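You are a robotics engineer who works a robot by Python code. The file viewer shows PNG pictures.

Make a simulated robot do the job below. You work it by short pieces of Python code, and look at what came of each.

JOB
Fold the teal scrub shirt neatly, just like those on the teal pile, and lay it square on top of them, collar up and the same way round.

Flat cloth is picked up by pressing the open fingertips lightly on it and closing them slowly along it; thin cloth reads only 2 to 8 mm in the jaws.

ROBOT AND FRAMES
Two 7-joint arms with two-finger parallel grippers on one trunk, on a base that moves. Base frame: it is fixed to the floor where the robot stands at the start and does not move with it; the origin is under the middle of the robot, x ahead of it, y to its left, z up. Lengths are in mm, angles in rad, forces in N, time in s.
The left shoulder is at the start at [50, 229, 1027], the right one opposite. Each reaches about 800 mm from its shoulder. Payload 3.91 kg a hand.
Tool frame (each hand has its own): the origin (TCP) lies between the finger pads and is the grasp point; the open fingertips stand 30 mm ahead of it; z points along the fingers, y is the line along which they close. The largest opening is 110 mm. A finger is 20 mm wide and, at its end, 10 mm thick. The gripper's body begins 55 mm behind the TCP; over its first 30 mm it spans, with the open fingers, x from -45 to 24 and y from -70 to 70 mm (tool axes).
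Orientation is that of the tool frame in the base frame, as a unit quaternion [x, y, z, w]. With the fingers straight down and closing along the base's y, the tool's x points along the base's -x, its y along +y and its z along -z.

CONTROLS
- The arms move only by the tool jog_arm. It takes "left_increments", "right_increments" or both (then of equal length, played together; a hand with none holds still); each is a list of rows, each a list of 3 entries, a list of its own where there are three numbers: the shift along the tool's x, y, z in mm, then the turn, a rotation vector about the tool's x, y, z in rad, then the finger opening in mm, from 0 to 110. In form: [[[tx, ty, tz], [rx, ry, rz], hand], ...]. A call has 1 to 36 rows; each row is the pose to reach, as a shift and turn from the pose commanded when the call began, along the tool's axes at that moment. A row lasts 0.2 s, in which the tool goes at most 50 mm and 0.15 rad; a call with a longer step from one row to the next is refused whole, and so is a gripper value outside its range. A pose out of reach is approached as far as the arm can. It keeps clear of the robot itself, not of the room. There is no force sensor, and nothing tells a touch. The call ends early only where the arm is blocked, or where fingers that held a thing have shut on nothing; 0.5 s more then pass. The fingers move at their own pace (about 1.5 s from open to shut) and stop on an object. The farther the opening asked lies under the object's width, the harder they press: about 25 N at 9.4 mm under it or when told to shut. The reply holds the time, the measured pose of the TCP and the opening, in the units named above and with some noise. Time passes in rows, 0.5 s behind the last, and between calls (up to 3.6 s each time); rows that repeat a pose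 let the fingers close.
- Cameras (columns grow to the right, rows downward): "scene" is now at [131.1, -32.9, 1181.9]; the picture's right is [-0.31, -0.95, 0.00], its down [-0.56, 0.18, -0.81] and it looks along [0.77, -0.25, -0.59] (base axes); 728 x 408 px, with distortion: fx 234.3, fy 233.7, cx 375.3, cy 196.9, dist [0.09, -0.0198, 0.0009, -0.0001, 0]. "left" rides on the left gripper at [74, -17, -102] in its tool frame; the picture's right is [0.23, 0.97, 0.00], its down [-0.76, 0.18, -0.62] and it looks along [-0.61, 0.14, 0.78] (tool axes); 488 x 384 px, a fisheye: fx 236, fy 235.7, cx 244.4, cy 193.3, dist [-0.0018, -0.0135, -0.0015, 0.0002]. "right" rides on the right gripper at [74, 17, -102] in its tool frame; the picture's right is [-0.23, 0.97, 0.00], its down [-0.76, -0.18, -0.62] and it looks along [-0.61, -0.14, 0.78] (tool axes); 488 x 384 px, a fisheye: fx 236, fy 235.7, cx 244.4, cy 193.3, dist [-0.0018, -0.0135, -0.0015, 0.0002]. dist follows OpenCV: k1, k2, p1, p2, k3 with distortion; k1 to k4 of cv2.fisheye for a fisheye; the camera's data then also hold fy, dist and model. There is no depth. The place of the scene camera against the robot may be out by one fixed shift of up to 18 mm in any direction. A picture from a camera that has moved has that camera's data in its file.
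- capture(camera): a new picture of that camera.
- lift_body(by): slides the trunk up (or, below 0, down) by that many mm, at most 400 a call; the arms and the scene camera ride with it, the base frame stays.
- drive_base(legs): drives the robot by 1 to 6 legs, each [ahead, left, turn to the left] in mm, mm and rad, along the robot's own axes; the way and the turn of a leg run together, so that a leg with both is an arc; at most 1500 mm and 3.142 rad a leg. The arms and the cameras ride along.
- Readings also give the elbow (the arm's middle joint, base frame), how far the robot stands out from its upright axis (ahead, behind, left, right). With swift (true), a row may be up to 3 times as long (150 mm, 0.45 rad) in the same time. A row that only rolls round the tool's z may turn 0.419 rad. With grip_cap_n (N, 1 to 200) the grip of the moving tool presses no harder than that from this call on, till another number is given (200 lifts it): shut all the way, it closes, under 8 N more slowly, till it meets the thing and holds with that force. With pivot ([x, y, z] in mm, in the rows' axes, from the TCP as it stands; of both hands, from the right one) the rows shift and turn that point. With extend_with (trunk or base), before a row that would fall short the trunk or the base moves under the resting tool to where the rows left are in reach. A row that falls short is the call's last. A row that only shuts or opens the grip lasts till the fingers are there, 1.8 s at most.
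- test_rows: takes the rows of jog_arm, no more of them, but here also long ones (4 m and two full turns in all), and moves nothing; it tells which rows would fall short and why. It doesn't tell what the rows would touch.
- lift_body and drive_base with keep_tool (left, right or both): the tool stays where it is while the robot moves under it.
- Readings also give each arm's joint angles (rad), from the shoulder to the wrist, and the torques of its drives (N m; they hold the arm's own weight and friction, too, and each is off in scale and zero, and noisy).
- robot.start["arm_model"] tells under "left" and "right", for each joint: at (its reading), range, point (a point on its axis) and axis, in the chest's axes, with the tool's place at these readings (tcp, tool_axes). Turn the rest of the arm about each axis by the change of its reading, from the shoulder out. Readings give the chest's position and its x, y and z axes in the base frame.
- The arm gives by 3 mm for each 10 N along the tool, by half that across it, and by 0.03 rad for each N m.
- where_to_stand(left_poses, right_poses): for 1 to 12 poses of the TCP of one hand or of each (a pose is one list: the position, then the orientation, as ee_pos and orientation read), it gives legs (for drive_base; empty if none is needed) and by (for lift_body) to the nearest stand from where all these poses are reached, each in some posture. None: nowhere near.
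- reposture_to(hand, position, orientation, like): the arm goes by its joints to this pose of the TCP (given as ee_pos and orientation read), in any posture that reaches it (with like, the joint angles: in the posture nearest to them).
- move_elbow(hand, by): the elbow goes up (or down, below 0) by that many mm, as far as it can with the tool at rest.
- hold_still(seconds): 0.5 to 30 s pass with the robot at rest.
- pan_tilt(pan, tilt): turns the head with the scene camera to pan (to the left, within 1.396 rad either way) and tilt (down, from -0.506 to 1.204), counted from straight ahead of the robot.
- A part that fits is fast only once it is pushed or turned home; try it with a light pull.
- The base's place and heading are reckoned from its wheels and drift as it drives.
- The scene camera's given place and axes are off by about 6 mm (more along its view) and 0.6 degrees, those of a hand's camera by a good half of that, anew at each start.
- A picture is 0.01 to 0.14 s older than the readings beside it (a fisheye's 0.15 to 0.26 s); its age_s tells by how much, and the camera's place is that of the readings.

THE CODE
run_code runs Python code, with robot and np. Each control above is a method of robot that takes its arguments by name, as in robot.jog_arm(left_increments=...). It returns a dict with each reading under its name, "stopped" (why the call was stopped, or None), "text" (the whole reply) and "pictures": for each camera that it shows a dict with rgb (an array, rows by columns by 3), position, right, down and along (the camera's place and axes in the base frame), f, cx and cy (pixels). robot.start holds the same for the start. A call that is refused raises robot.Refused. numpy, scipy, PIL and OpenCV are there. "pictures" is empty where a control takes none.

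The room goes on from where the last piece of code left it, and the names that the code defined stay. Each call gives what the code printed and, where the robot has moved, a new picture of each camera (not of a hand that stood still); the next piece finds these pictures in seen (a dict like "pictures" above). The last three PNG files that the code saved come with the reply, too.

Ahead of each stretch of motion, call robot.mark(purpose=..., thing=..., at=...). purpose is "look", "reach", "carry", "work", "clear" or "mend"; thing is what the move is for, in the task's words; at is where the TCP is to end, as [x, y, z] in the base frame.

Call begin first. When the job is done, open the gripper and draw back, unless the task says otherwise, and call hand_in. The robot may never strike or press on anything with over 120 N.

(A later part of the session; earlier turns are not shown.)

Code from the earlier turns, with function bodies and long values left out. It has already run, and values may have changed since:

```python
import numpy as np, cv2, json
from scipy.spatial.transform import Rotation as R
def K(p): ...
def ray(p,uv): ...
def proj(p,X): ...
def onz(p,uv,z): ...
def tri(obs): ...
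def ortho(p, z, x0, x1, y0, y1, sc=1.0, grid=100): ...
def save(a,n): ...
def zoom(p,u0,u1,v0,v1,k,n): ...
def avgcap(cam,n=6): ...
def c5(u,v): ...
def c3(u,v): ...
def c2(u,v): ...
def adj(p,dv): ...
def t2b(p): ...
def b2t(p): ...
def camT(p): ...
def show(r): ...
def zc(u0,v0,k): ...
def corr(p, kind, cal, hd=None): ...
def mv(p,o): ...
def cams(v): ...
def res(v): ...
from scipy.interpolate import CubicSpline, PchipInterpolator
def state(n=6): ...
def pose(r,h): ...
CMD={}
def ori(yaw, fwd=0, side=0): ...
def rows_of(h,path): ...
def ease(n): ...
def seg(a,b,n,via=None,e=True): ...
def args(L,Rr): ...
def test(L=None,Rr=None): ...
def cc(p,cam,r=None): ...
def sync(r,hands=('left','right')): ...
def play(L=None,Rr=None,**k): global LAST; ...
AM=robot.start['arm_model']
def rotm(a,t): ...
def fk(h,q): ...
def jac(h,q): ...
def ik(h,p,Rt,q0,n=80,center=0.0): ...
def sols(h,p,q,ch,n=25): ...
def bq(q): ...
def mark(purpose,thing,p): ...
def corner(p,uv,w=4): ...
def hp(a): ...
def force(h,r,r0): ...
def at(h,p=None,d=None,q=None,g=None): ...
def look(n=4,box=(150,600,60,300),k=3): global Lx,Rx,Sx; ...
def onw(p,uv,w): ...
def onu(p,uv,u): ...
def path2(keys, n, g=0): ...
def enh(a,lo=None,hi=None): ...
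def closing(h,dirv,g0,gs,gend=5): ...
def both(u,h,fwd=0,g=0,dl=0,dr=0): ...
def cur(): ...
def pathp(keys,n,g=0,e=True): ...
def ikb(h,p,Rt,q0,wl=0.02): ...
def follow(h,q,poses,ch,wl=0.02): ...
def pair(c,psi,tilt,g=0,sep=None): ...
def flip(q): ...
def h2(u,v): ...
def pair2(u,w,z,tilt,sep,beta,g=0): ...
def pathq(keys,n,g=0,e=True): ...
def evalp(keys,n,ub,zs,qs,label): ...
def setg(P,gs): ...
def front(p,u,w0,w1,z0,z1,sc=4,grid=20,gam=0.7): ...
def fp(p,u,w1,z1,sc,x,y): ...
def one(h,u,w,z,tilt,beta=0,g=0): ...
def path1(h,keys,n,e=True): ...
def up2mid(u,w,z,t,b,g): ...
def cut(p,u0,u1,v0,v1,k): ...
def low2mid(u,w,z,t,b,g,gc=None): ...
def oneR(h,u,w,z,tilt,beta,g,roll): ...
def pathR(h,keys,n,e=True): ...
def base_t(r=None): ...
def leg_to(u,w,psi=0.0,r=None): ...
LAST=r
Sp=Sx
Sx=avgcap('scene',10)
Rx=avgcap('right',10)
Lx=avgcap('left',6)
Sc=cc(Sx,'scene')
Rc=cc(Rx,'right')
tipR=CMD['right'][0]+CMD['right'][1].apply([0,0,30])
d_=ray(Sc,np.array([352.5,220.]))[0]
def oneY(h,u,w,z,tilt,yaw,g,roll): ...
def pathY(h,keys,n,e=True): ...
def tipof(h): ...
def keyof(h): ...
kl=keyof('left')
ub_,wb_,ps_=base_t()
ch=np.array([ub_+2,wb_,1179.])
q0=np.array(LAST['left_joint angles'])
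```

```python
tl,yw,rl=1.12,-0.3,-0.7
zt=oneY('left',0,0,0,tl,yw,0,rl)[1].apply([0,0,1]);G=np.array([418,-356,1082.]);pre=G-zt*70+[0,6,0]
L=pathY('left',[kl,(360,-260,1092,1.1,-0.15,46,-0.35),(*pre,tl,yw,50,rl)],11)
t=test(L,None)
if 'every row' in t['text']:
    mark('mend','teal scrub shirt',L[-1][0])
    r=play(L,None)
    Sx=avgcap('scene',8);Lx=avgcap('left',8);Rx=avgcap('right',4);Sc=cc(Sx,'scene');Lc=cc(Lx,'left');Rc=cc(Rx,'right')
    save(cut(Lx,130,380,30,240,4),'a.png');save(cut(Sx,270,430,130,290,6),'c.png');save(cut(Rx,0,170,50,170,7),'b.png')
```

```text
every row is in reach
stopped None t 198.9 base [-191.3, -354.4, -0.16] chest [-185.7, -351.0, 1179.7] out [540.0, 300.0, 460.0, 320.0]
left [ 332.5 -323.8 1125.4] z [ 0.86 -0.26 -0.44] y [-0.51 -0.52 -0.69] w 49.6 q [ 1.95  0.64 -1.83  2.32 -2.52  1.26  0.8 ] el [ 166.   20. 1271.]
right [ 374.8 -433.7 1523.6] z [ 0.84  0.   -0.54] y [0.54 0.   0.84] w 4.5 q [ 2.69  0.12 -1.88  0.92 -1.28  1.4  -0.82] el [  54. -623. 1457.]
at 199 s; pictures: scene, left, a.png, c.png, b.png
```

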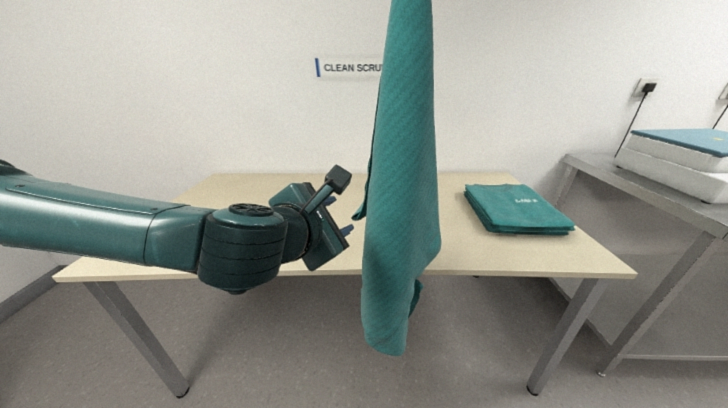

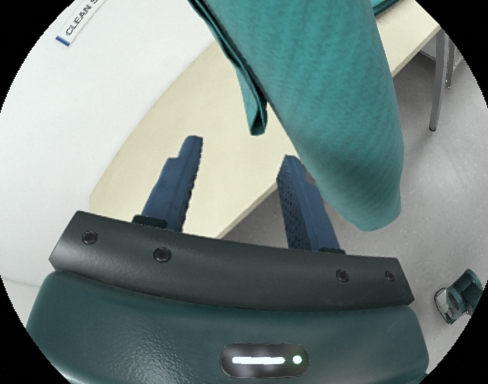

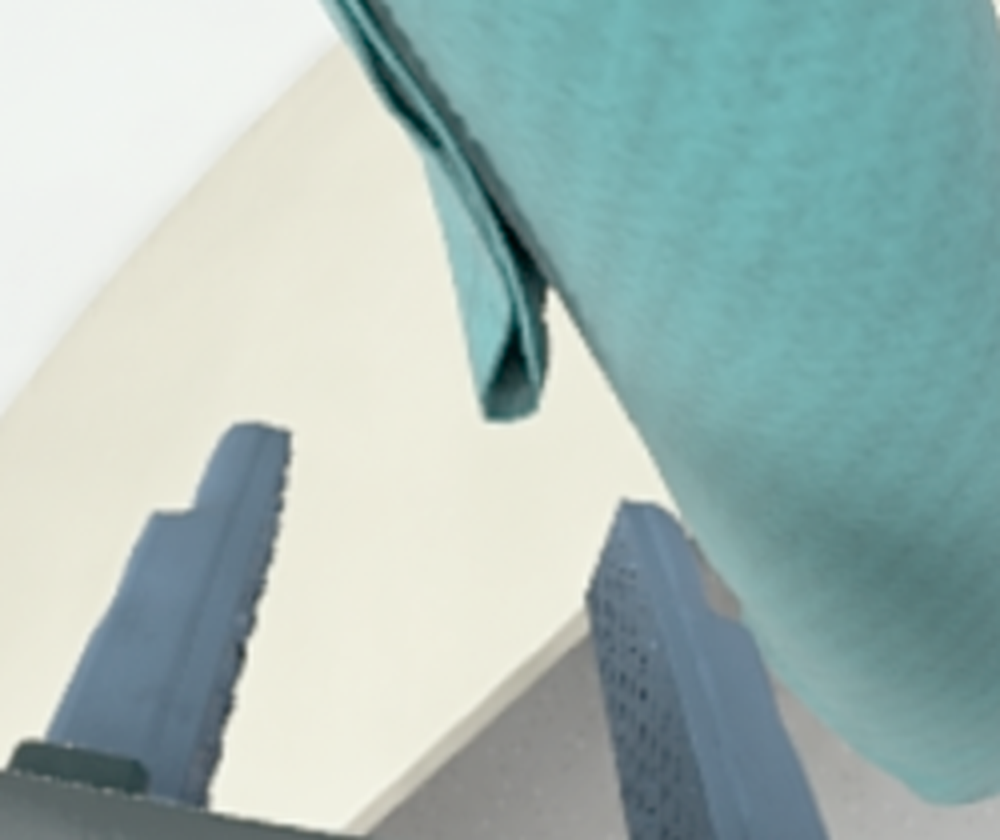

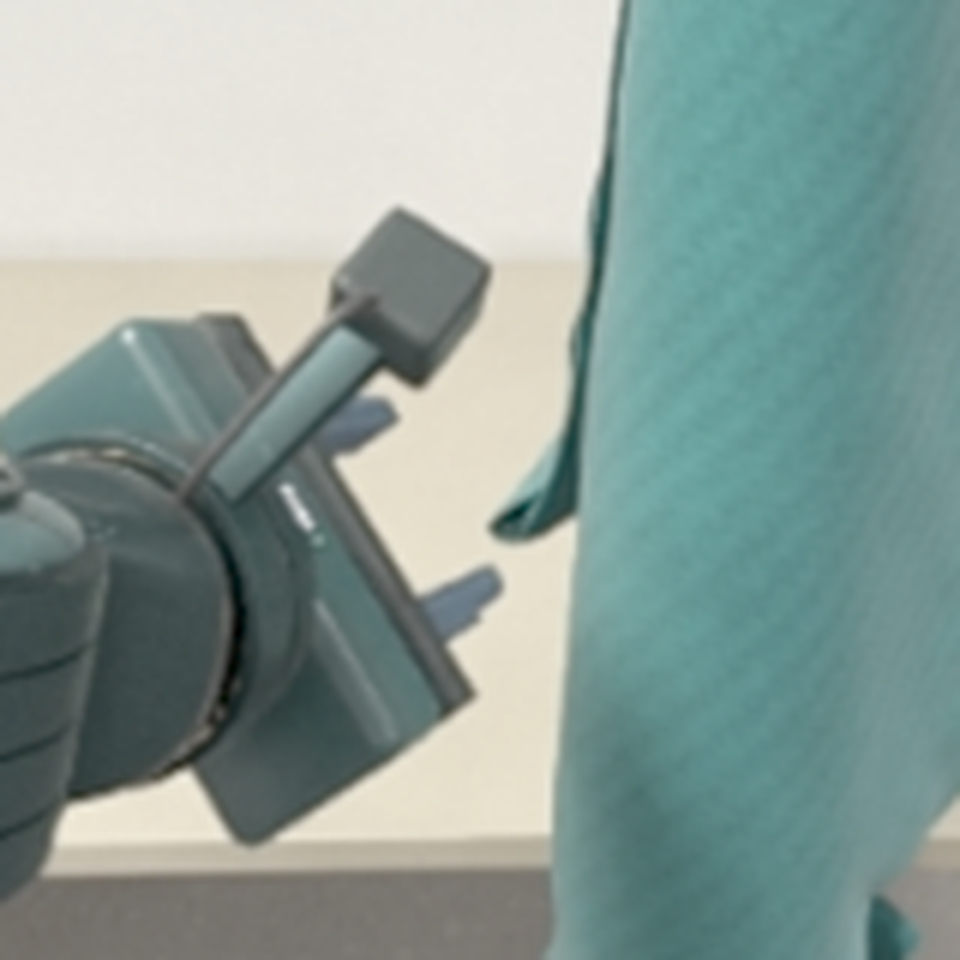

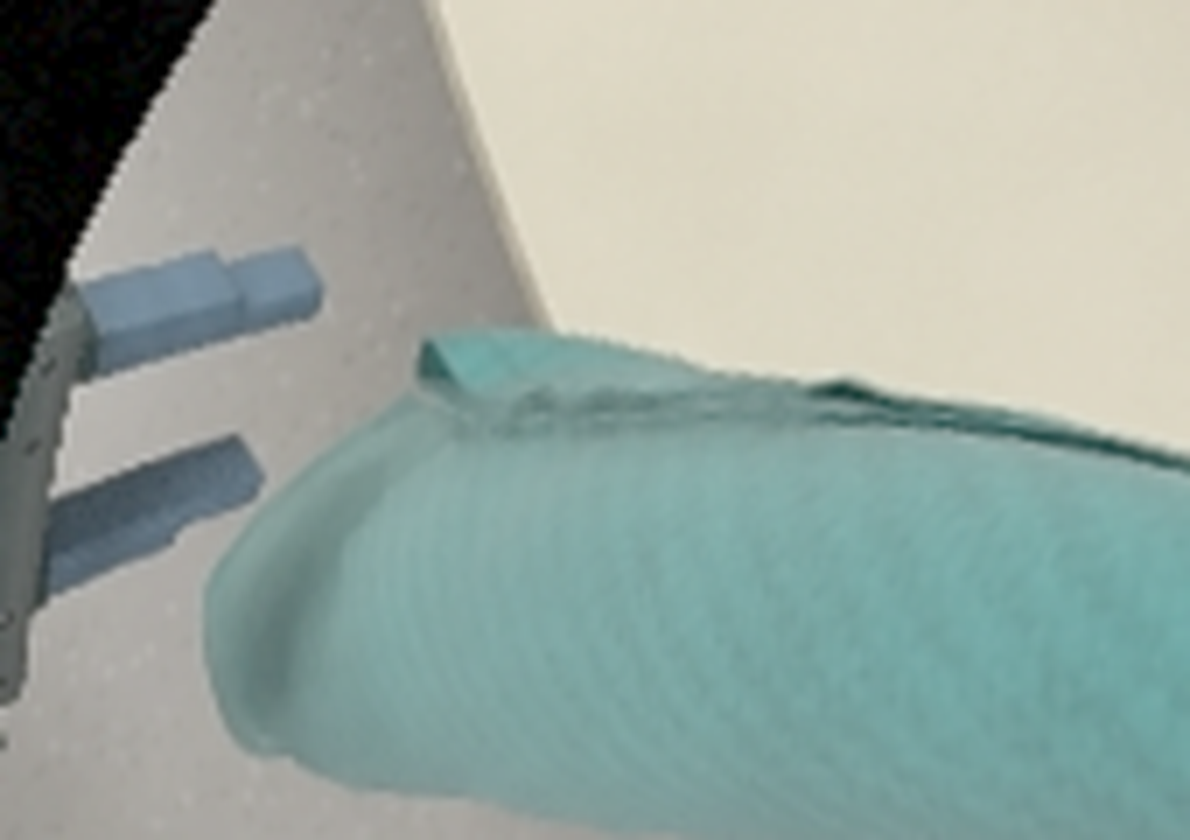

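```python
def intool(h,X,r=None):
    p,q=pose(r or LAST,h);return q.inv().apply(X-p)
za=zc(130,30,4);zs6=zc(270,130,6);zb=zc(0,50,7)
for nm,a_,s_,b_ in (('corner',(512,415),(510,535),(424,362)),('merge',(520,315),(545,493),(470,402)),('upper tip',(262,428),(392,408),(312,268)),('lower tip',(640,502),(497,580),(250,457))):
    X,e=tri([(Lc,za(*a_)),(Sc,zs6(*s_)),(Rc,zb(*b_))]);print(nm,X.round(1),e,intool('left',X).round(1))
    X,e=tri([(Lc,za(*a_)),(Sc,zs6(*s_))]);print('   LS',X.round(1),intool('left',X).round(1))
# cone's left flank at the corner's height
d_=ray(Sc,zs6(580,520))[0];print([intool('left',Sc['position']+d_*s_).round() for s_ in (450,480,510)])
```

```text
corner [ 406.4 -346.2 1071.6] [array([-4.8, -2.9]), array([-1.6,  1.8]), array([0.3, 2.2])] [-9.2 11.  93. ]
   LS [ 382.3 -349.5 1091.6] [ 3.9 11.2 64.5]
merge [ 411.3 -362.2 1086.2] [array([-5.3, -1.9]), array([0.1, 1.6]), array([-0.2,  1.1])] [12.5  6.7 95. ]
   LS [ 385.2 -362.5 1105.8] [22.8  6.7 64.1]
upper tip [ 374.8 -314.5 1141.5] [array([-9.8,  1.6]), array([-2.5,  1.9]), array([2. , 4.3])] [  3.7 -37.4  26.9]
   LS [ 321.5 -329.9 1175.6] [ 33.4 -25.8 -29.9]
lower tip [ 342.7 -346.7 1102.1] [array([-8.6,  1.2]), array([-2.5,  1. ]), array([1.2, 4.4])] [ 5.7 22.7 25. ]
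   LS [ 333.3 -351.4 1110.7] [14.2 23.9 14.4]
[array([32., 20., 59.]), array([22., 19., 88.]), array([ 13.,  17., 116.])]
at 199 s; pictures: none, as the robot has not moved
```

```python
c=CMD['left']
tgt=[c[0]+c[1].apply([1,5,91]),c[1],40]
L=seg(c,tgt,7,via=[c[0]+c[1].apply([0,4,45])])
t=test(L,None)
if 'every row' in t['text']:
    mark('mend','teal scrub shirt',L[-1][0])
    r=play(L,None)
    Sx=avgcap('scene',6);Lx=avgcap('left',6);Rx=avgcap('right',4);Sc=cc(Sx,'scene');Lc=cc(Lx,'left');Rc=cc(Rx,'right')
    save(cut(Lx,130,380,60,270,4),'a.png');save(cut(Sx,290,430,150,270,6),'c.png');save(cut(Rx,0,170,50,170,7),'b.png')
```

```text
every row is in reach
stopped None t 201.7 base [-191.3, -354.4, -0.16] chest [-185.8, -350.9, 1179.0] out [590.0, 300.0, 430.0, 320.0]
left [ 408.2 -352.1 1082.5] z [ 0.86 -0.26 -0.44] y [-0.51 -0.52 -0.69] w 41.2 q [ 1.82  0.51 -1.89  2.01 -2.64  1.1   0.78] el [ 194.  -16. 1243.]
right [ 374.6 -433.4 1523.7] z [ 0.84  0.   -0.54] y [0.54 0.   0.84] w 4.5 q [ 2.69  0.11 -1.88  0.91 -1.28  1.4  -0.83] el [  53. -622. 1456.]
at 203 s; pictures: scene, left, a.png, c.png, b.png
```

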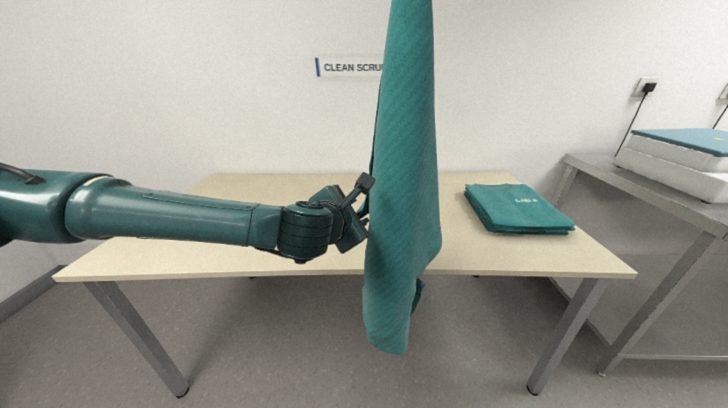

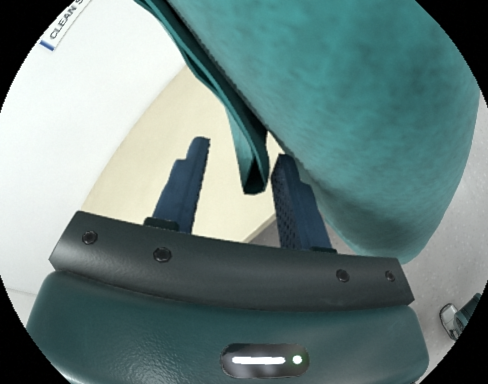

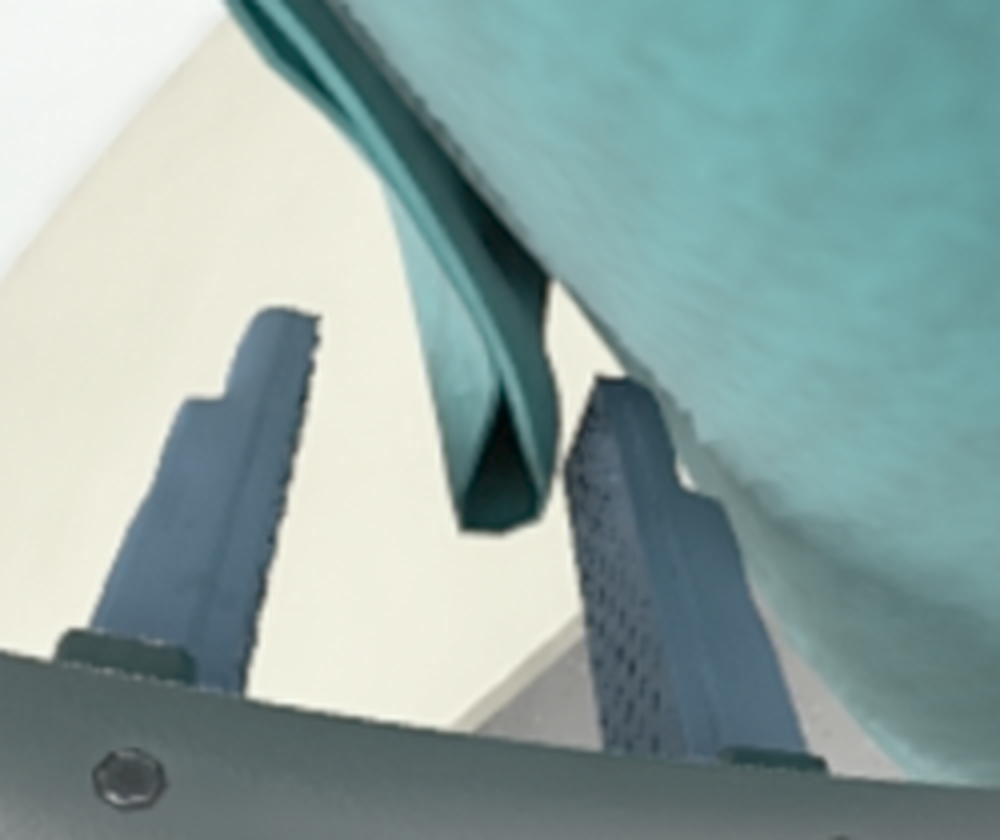

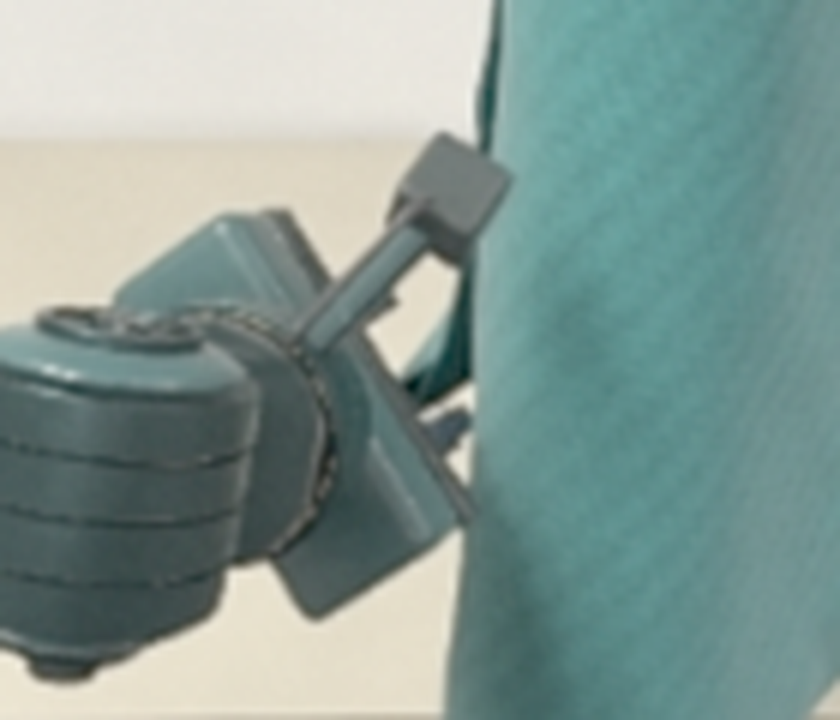

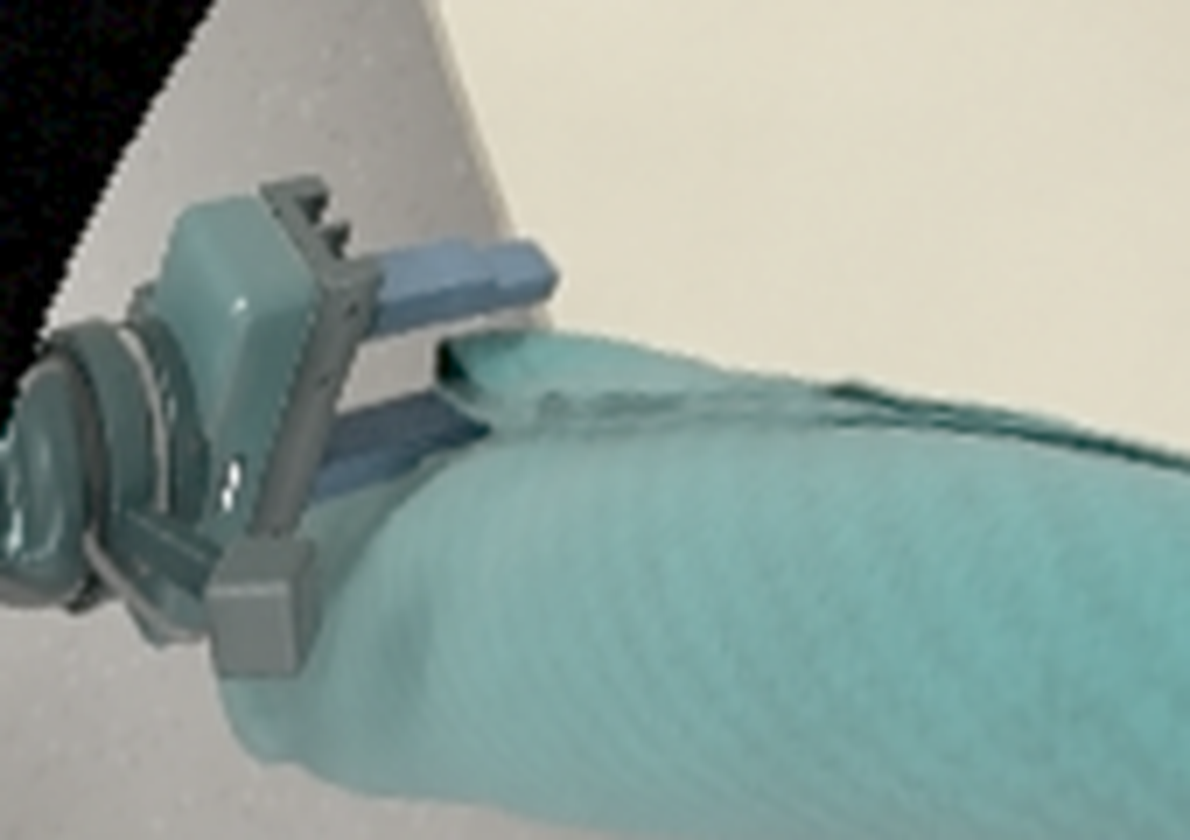

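```python
c=CMD['left']
L=[[c[0]+c[1].apply([3*f,8*f,2*f]),c[1],g] for f,g in ((0.35,28),(0.7,16),(1,5),(1,0))]
mark('mend','teal scrub shirt',L[-1][0])
r=play(L,None)
Lx=avgcap('left',4);save(cut(Lx,130,380,60,270,4),'a.png')
```

```text
stopped None t 204.3 base [-191.3, -354.4, -0.16] chest [-185.8, -350.9, 1179.0] out [580.0, 300.0, 420.0, 320.0]
left [ 405.9 -358.6 1078.1] z [ 0.86 -0.26 -0.44] y [-0.51 -0.52 -0.69] w 2.7 q [ 1.81  0.48 -1.88  2.   -2.65  1.12  0.79] el [ 198.  -22. 1239.]
right [ 374.7 -433.5 1523.7] z [ 0.84  0.   -0.54] y [0.54 0.   0.84] w 4.5 q [ 2.69  0.11 -1.88  0.91 -1.28  1.4  -0.83] el [  53. -622. 1456.]
at 205 s; pictures: scene, left, a.png
```

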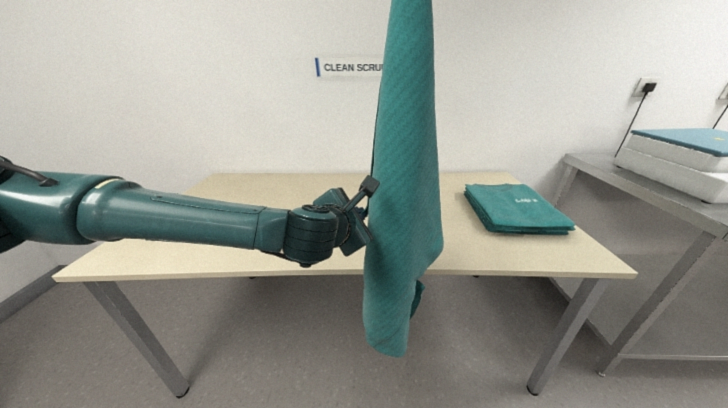

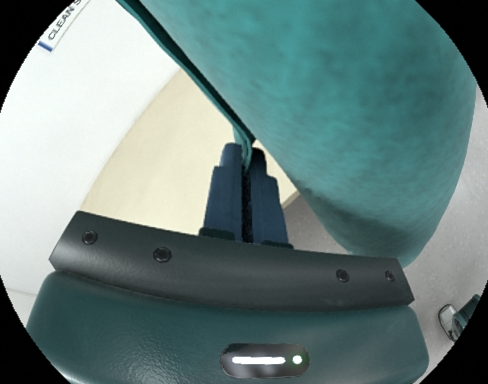

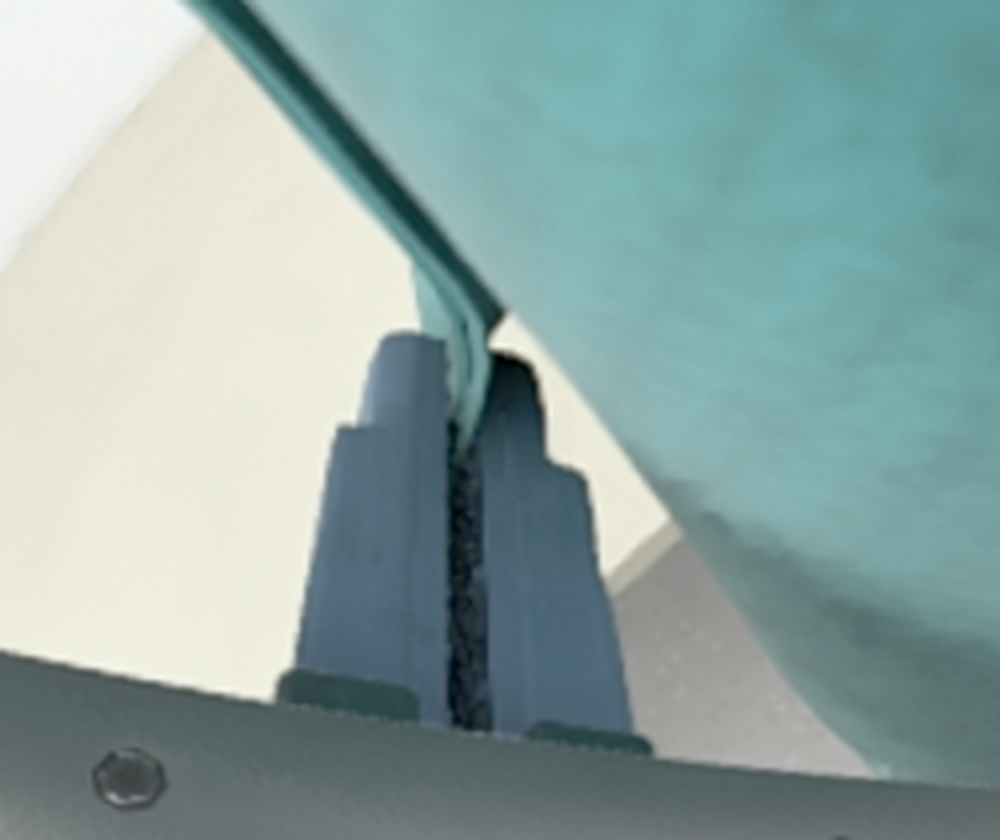

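```python
CMD['left'][2]=0
kl=np.array(keyof('left'));kr=np.array(keyof('right'));print(kl.round(2),kr.round(2))
M0=(kl[:3]+kr[:3])/2;D0=(kl[:3]-kr[:3])/2;a0=np.arctan2(D0[2],D0[1]);r0_=np.hypot(D0[1],D0[2]);print(a0,r0_)
M1=np.array([410,-380,1320.]);L=[];Rr=[]
for s_ in ease(22):
    M=M0+(M1-M0)*s_;a_=a0*(1-s_);rad=np.interp(s_,[0,0.2,0.8,1],[r0_,210,210,216]);D=np.array([D0[0]*(1-s_),rad*np.cos(a_),rad*np.sin(a_)])
    ol=kl[3:]+(np.array([0.9,0,0,0])-kl[3:])*s_;or_=kr[3:]+(np.array([0.9,0,0,0])-kr[3:])*s_
    L.append(oneY('left',*(M+D),*ol));Rr.append(oneY('right',*(M-D),*or_))
t=test(L,Rr)
if 'every row' in t['text']:
    mark('mend','teal scrub shirt',L[-1][0])
    r=play(L,Rr)
    Sx=avgcap('scene',4);zoom(Sx,130,630,0,408,2,'c.png')
```

```text
[ 431.33 -366.09 1065.35    1.12   -0.3     0.     -0.7 ] [ 399.87 -433.21 1500.29    1.      0.      0.     -0.  ]
-1.4176892729872066 220.0421157822265
every row is in reach
stopped None t 209.5 base [-191.3, -354.4, -0.16] chest [-185.7, -350.8, 1179.4] out [560.0, 300.0, 510.0, 500.0]
left [ 386.3 -165.1 1338.1] z [ 0.78  0.   -0.62] y [-0.62 -0.   -0.78] w 2.7 q [ 2.5   0.8  -1.85  1.75 -1.6   1.32 -0.61] el [  65.   61. 1361.]
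right [ 386.3 -595.6 1345.6] z [ 0.78  0.   -0.62] y [0.62 0.   0.78] w 4.3 q [ 2.65  0.74 -2.06  1.7  -1.47  1.18 -0.67] el [  33. -802. 1387.]
at 210 s; pictures: scene, right, left, c.png
```

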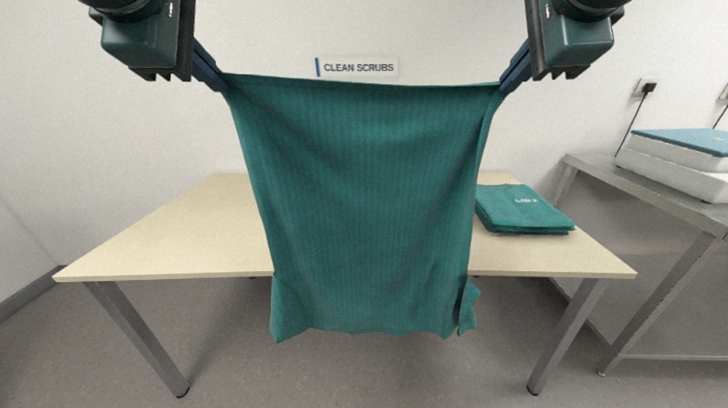

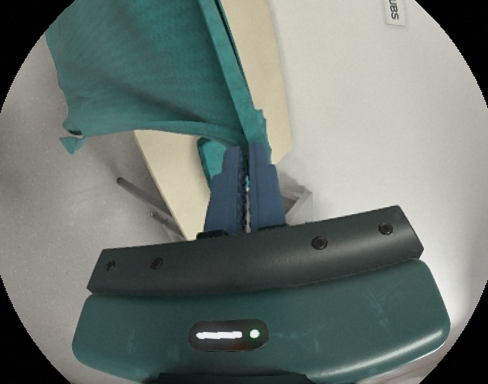

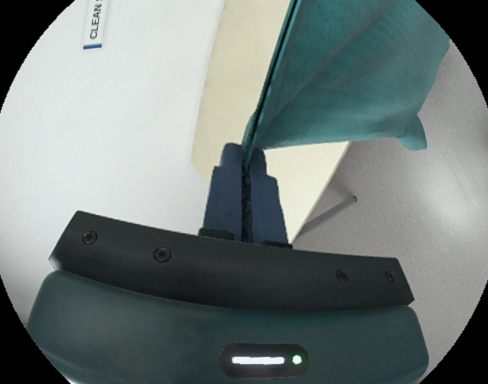

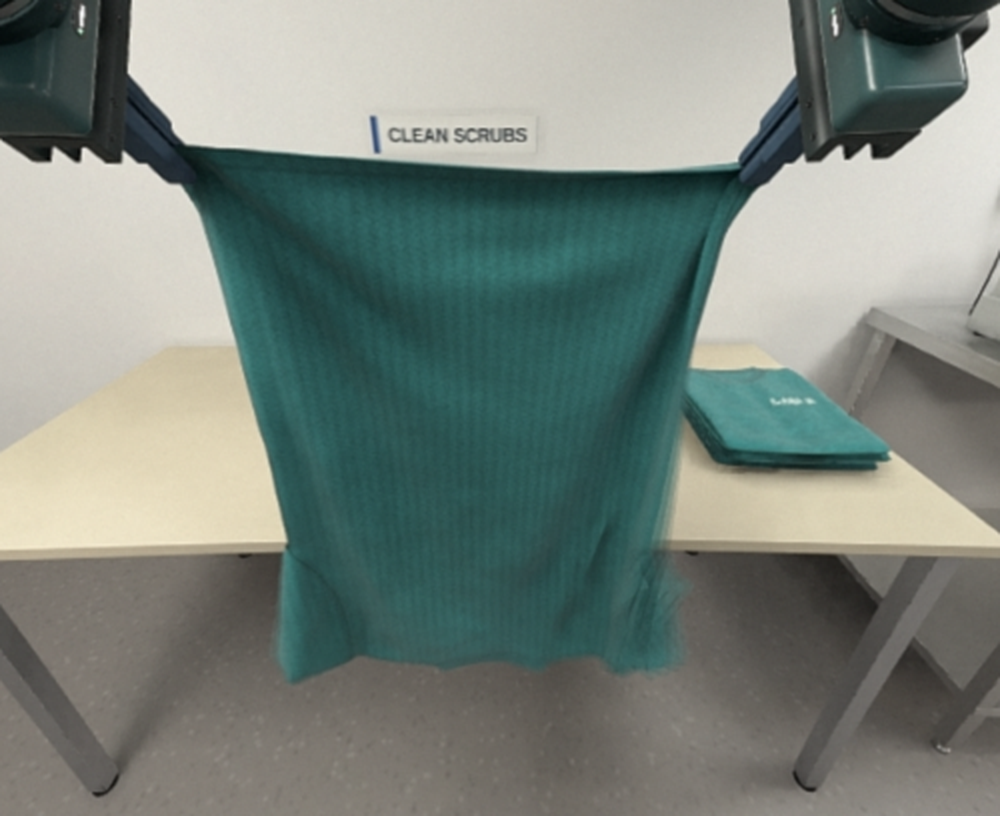

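```python
Sx=avgcap('scene',12);Lx=avgcap('left',8);Rx=avgcap('right',8);Sc=cc(Sx,'scene');Lc=cc(Lx,'left');Rc=cc(Rx,'right')
save(np.hstack([cut(Sx,255,335,250,355,7),cut(Sx,415,495,250,355,7)]),'c.png')
save(cut(Rx,30,300,60,210,5),'b.png');save(cut(Lx,200,470,40,200,5),'a.png')
```

```text
at 216 s; pictures: c.png, b.png, a.png
```

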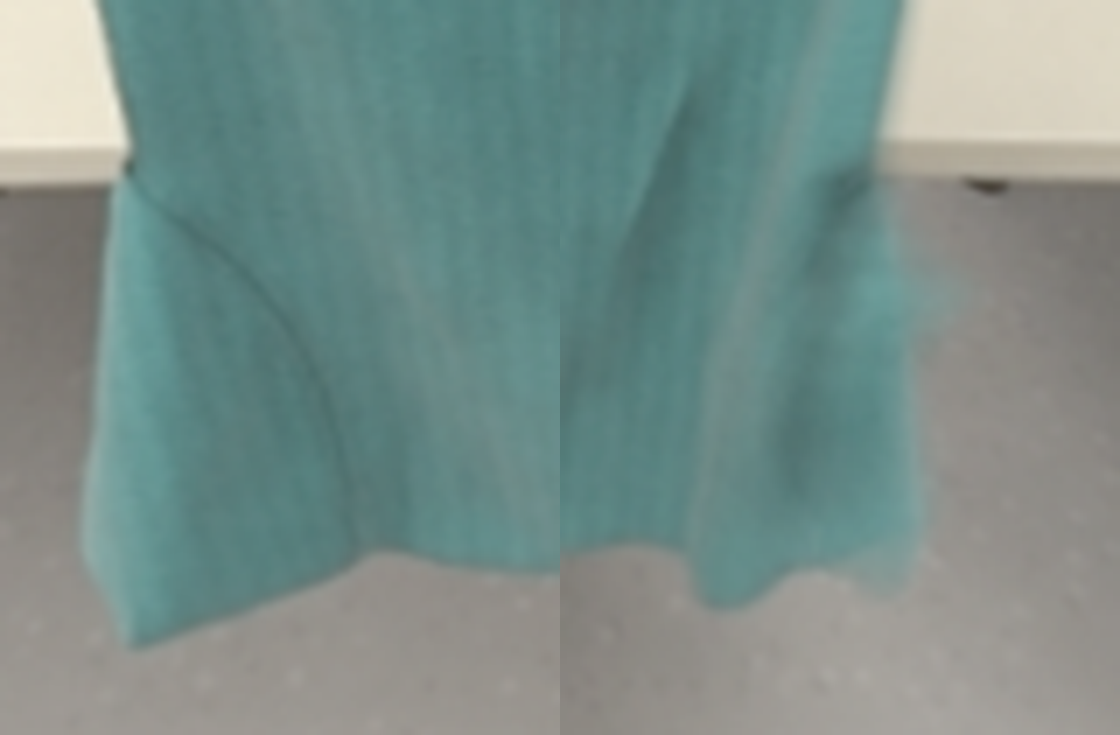

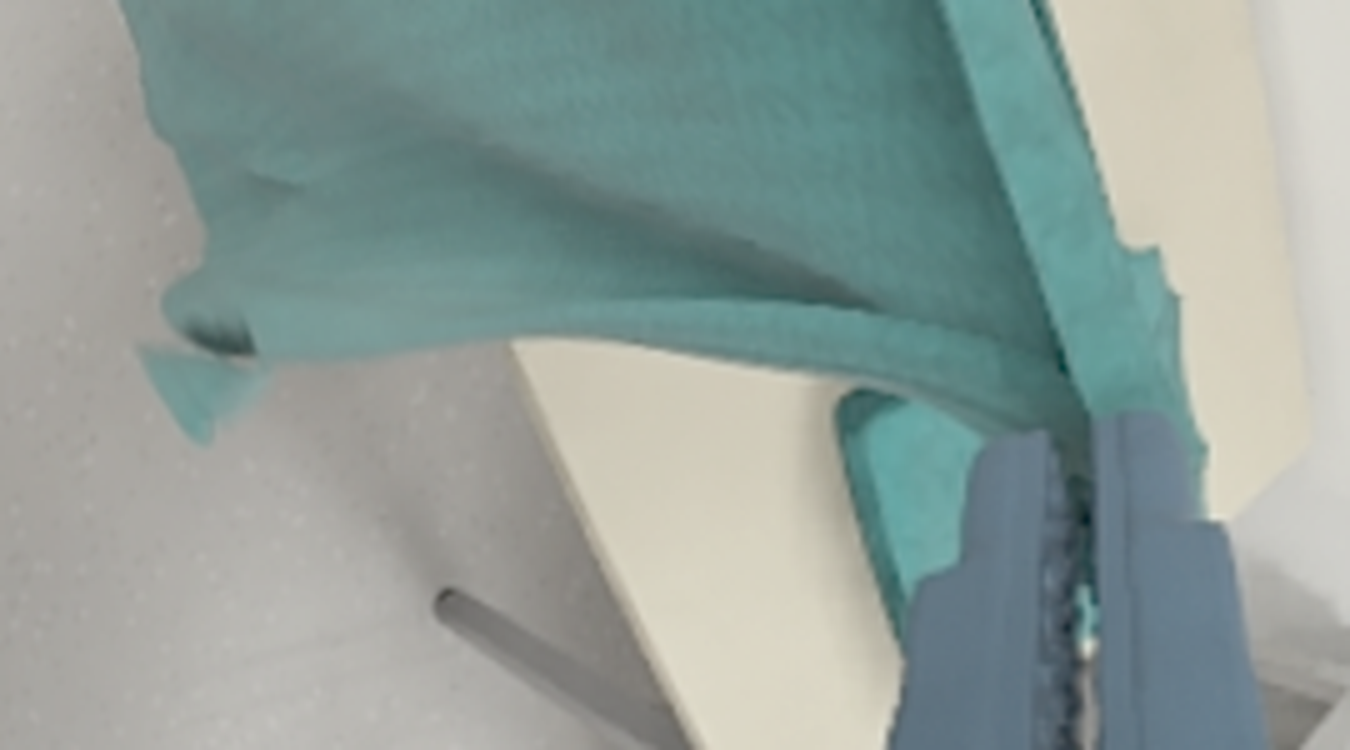

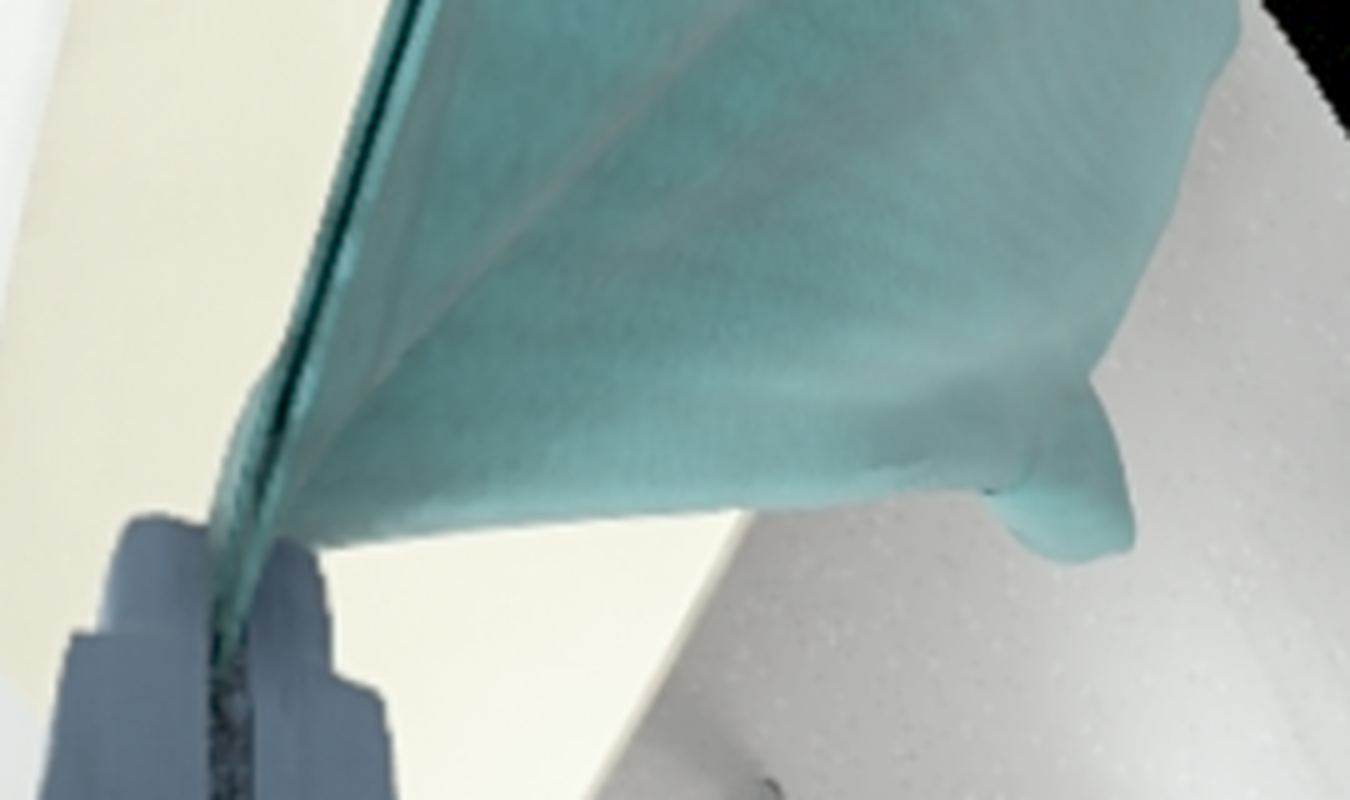

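```python
fr=[robot.capture(camera='scene')['pictures']['scene'] for _ in range(6)]
save(np.vstack([np.hstack([cut(p,415,495,250,355,5) for p in fr[:3]]),np.hstack([cut(p,415,495,250,355,5) for p in fr[3:]])]),'c.png')
fr2=[robot.capture(camera='right')['pictures']['right'] for _ in range(4)]
save(np.vstack([np.hstack([cut(p,35,115,90,170,7) for p in fr2[:2]]),np.hstack([cut(p,35,115,90,170,7) for p in fr2[2:]])]),'b.png')
```

```text
at 220 s; pictures: c.png, b.png
```

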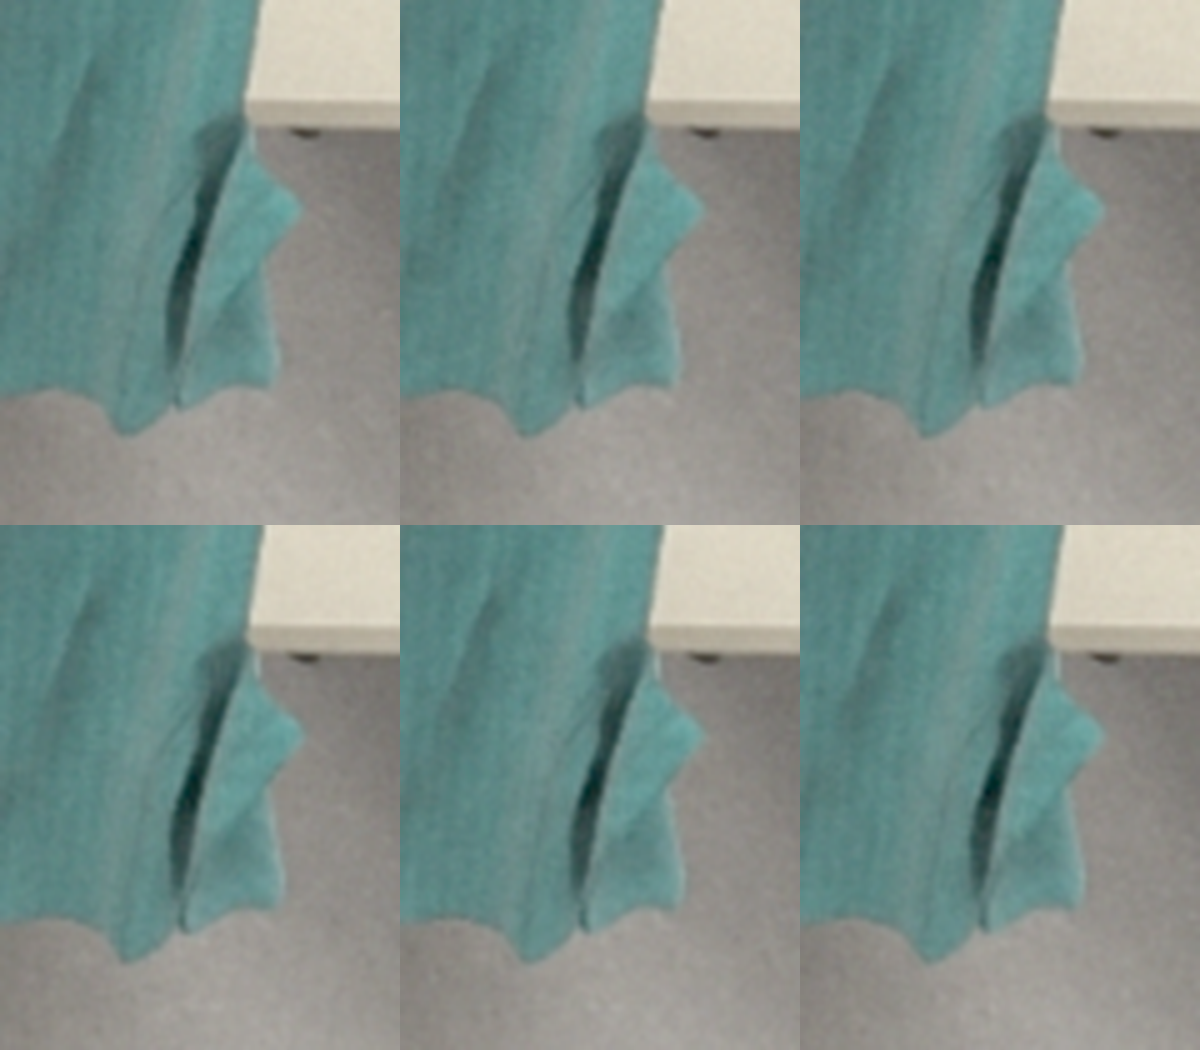

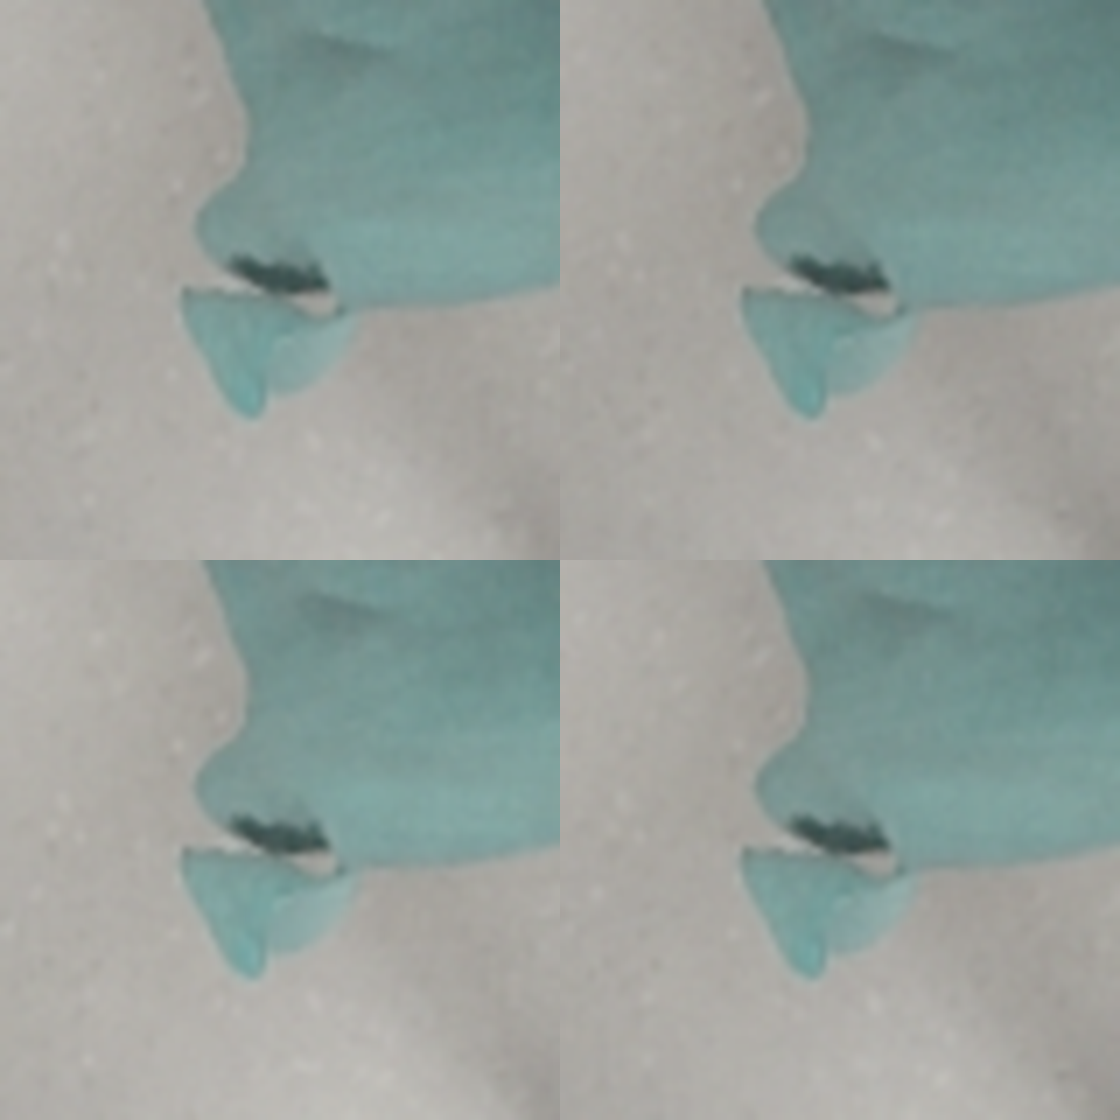

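```python
print(np.round(AM['left']['point']),np.round(AM['left']['at'],2))
pp,Rm,P,_=fk('left',np.array(LAST['left_joint angles']));print(np.round(P),pp.round(),np.linalg.norm(P[3]-P[1]),np.linalg.norm(P[5]-P[3]),np.linalg.norm(pp-P[5]))
Sx=fr[-1];Sc=cc(Sx,'scene')
for nm,uv in dict(neckL=(353,334),neckR=(397,335),shR=(440,337),slR=(470,327),slR2=(475,292),slL=(274,342),slL2=(267,327),pitL=(273,274),pitR=(464,274)).items():
    d_=ray(Sc,np.array(uv,float))[0];print(nm,[(Sc['position']+d_*(u_-Sc['position'][0])/d_[0]).round().tolist() for u_ in (340,410,440)])
```

```text
[[ 50. 165.   0.]
 [ 50. 229.   0.]
 [109. 248.  70.]
 [256. 278. 227.]
 [337. 231. 257.]
 [496. 106. 286.]
 [496. 107. 231.]] [ 2.44  0.21 -2.18  1.08 -0.68  1.72 -2.49]
[[ 50. 165.   0.]
 [ 50. 229.   0.]
 [ 89. 295.  52.]
 [193. 437. 181.]
 [256. 373. 220.]
 [369. 213. 277.]
 [411. 214. 243.]] [517. 216. 158.] 310.708002742575 300.61941418107557 190.00024964309026
neckL [[340.0, -338.0, 792.0], [410.0, -328.0, 674.0], [440.0, -323.0, 624.0]]
neckR [[340.0, -443.0, 785.0], [410.0, -454.0, 666.0], [440.0, -459.0, 616.0]]
shR [[340.0, -546.0, 777.0], [410.0, -579.0, 657.0], [440.0, -593.0, 605.0]]
slR [[340.0, -610.0, 816.0], [410.0, -656.0, 704.0], [440.0, -676.0, 656.0]]
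slR2 [[340.0, -600.0, 934.0], [410.0, -644.0, 846.0], [440.0, -663.0, 808.0]]
slL [[340.0, -151.0, 772.0], [410.0, -102.0, 651.0], [440.0, -81.0, 599.0]]
slL2 [[340.0, -147.0, 829.0], [410.0, -96.0, 720.0], [440.0, -75.0, 673.0]]
pitL [[340.0, -192.0, 993.0], [410.0, -151.0, 918.0], [440.0, -133.0, 886.0]]
pitR [[340.0, -569.0, 986.0], [410.0, -607.0, 909.0], [440.0, -623.0, 876.0]]
at 220 s; pictures: none, as the robot has not moved
```

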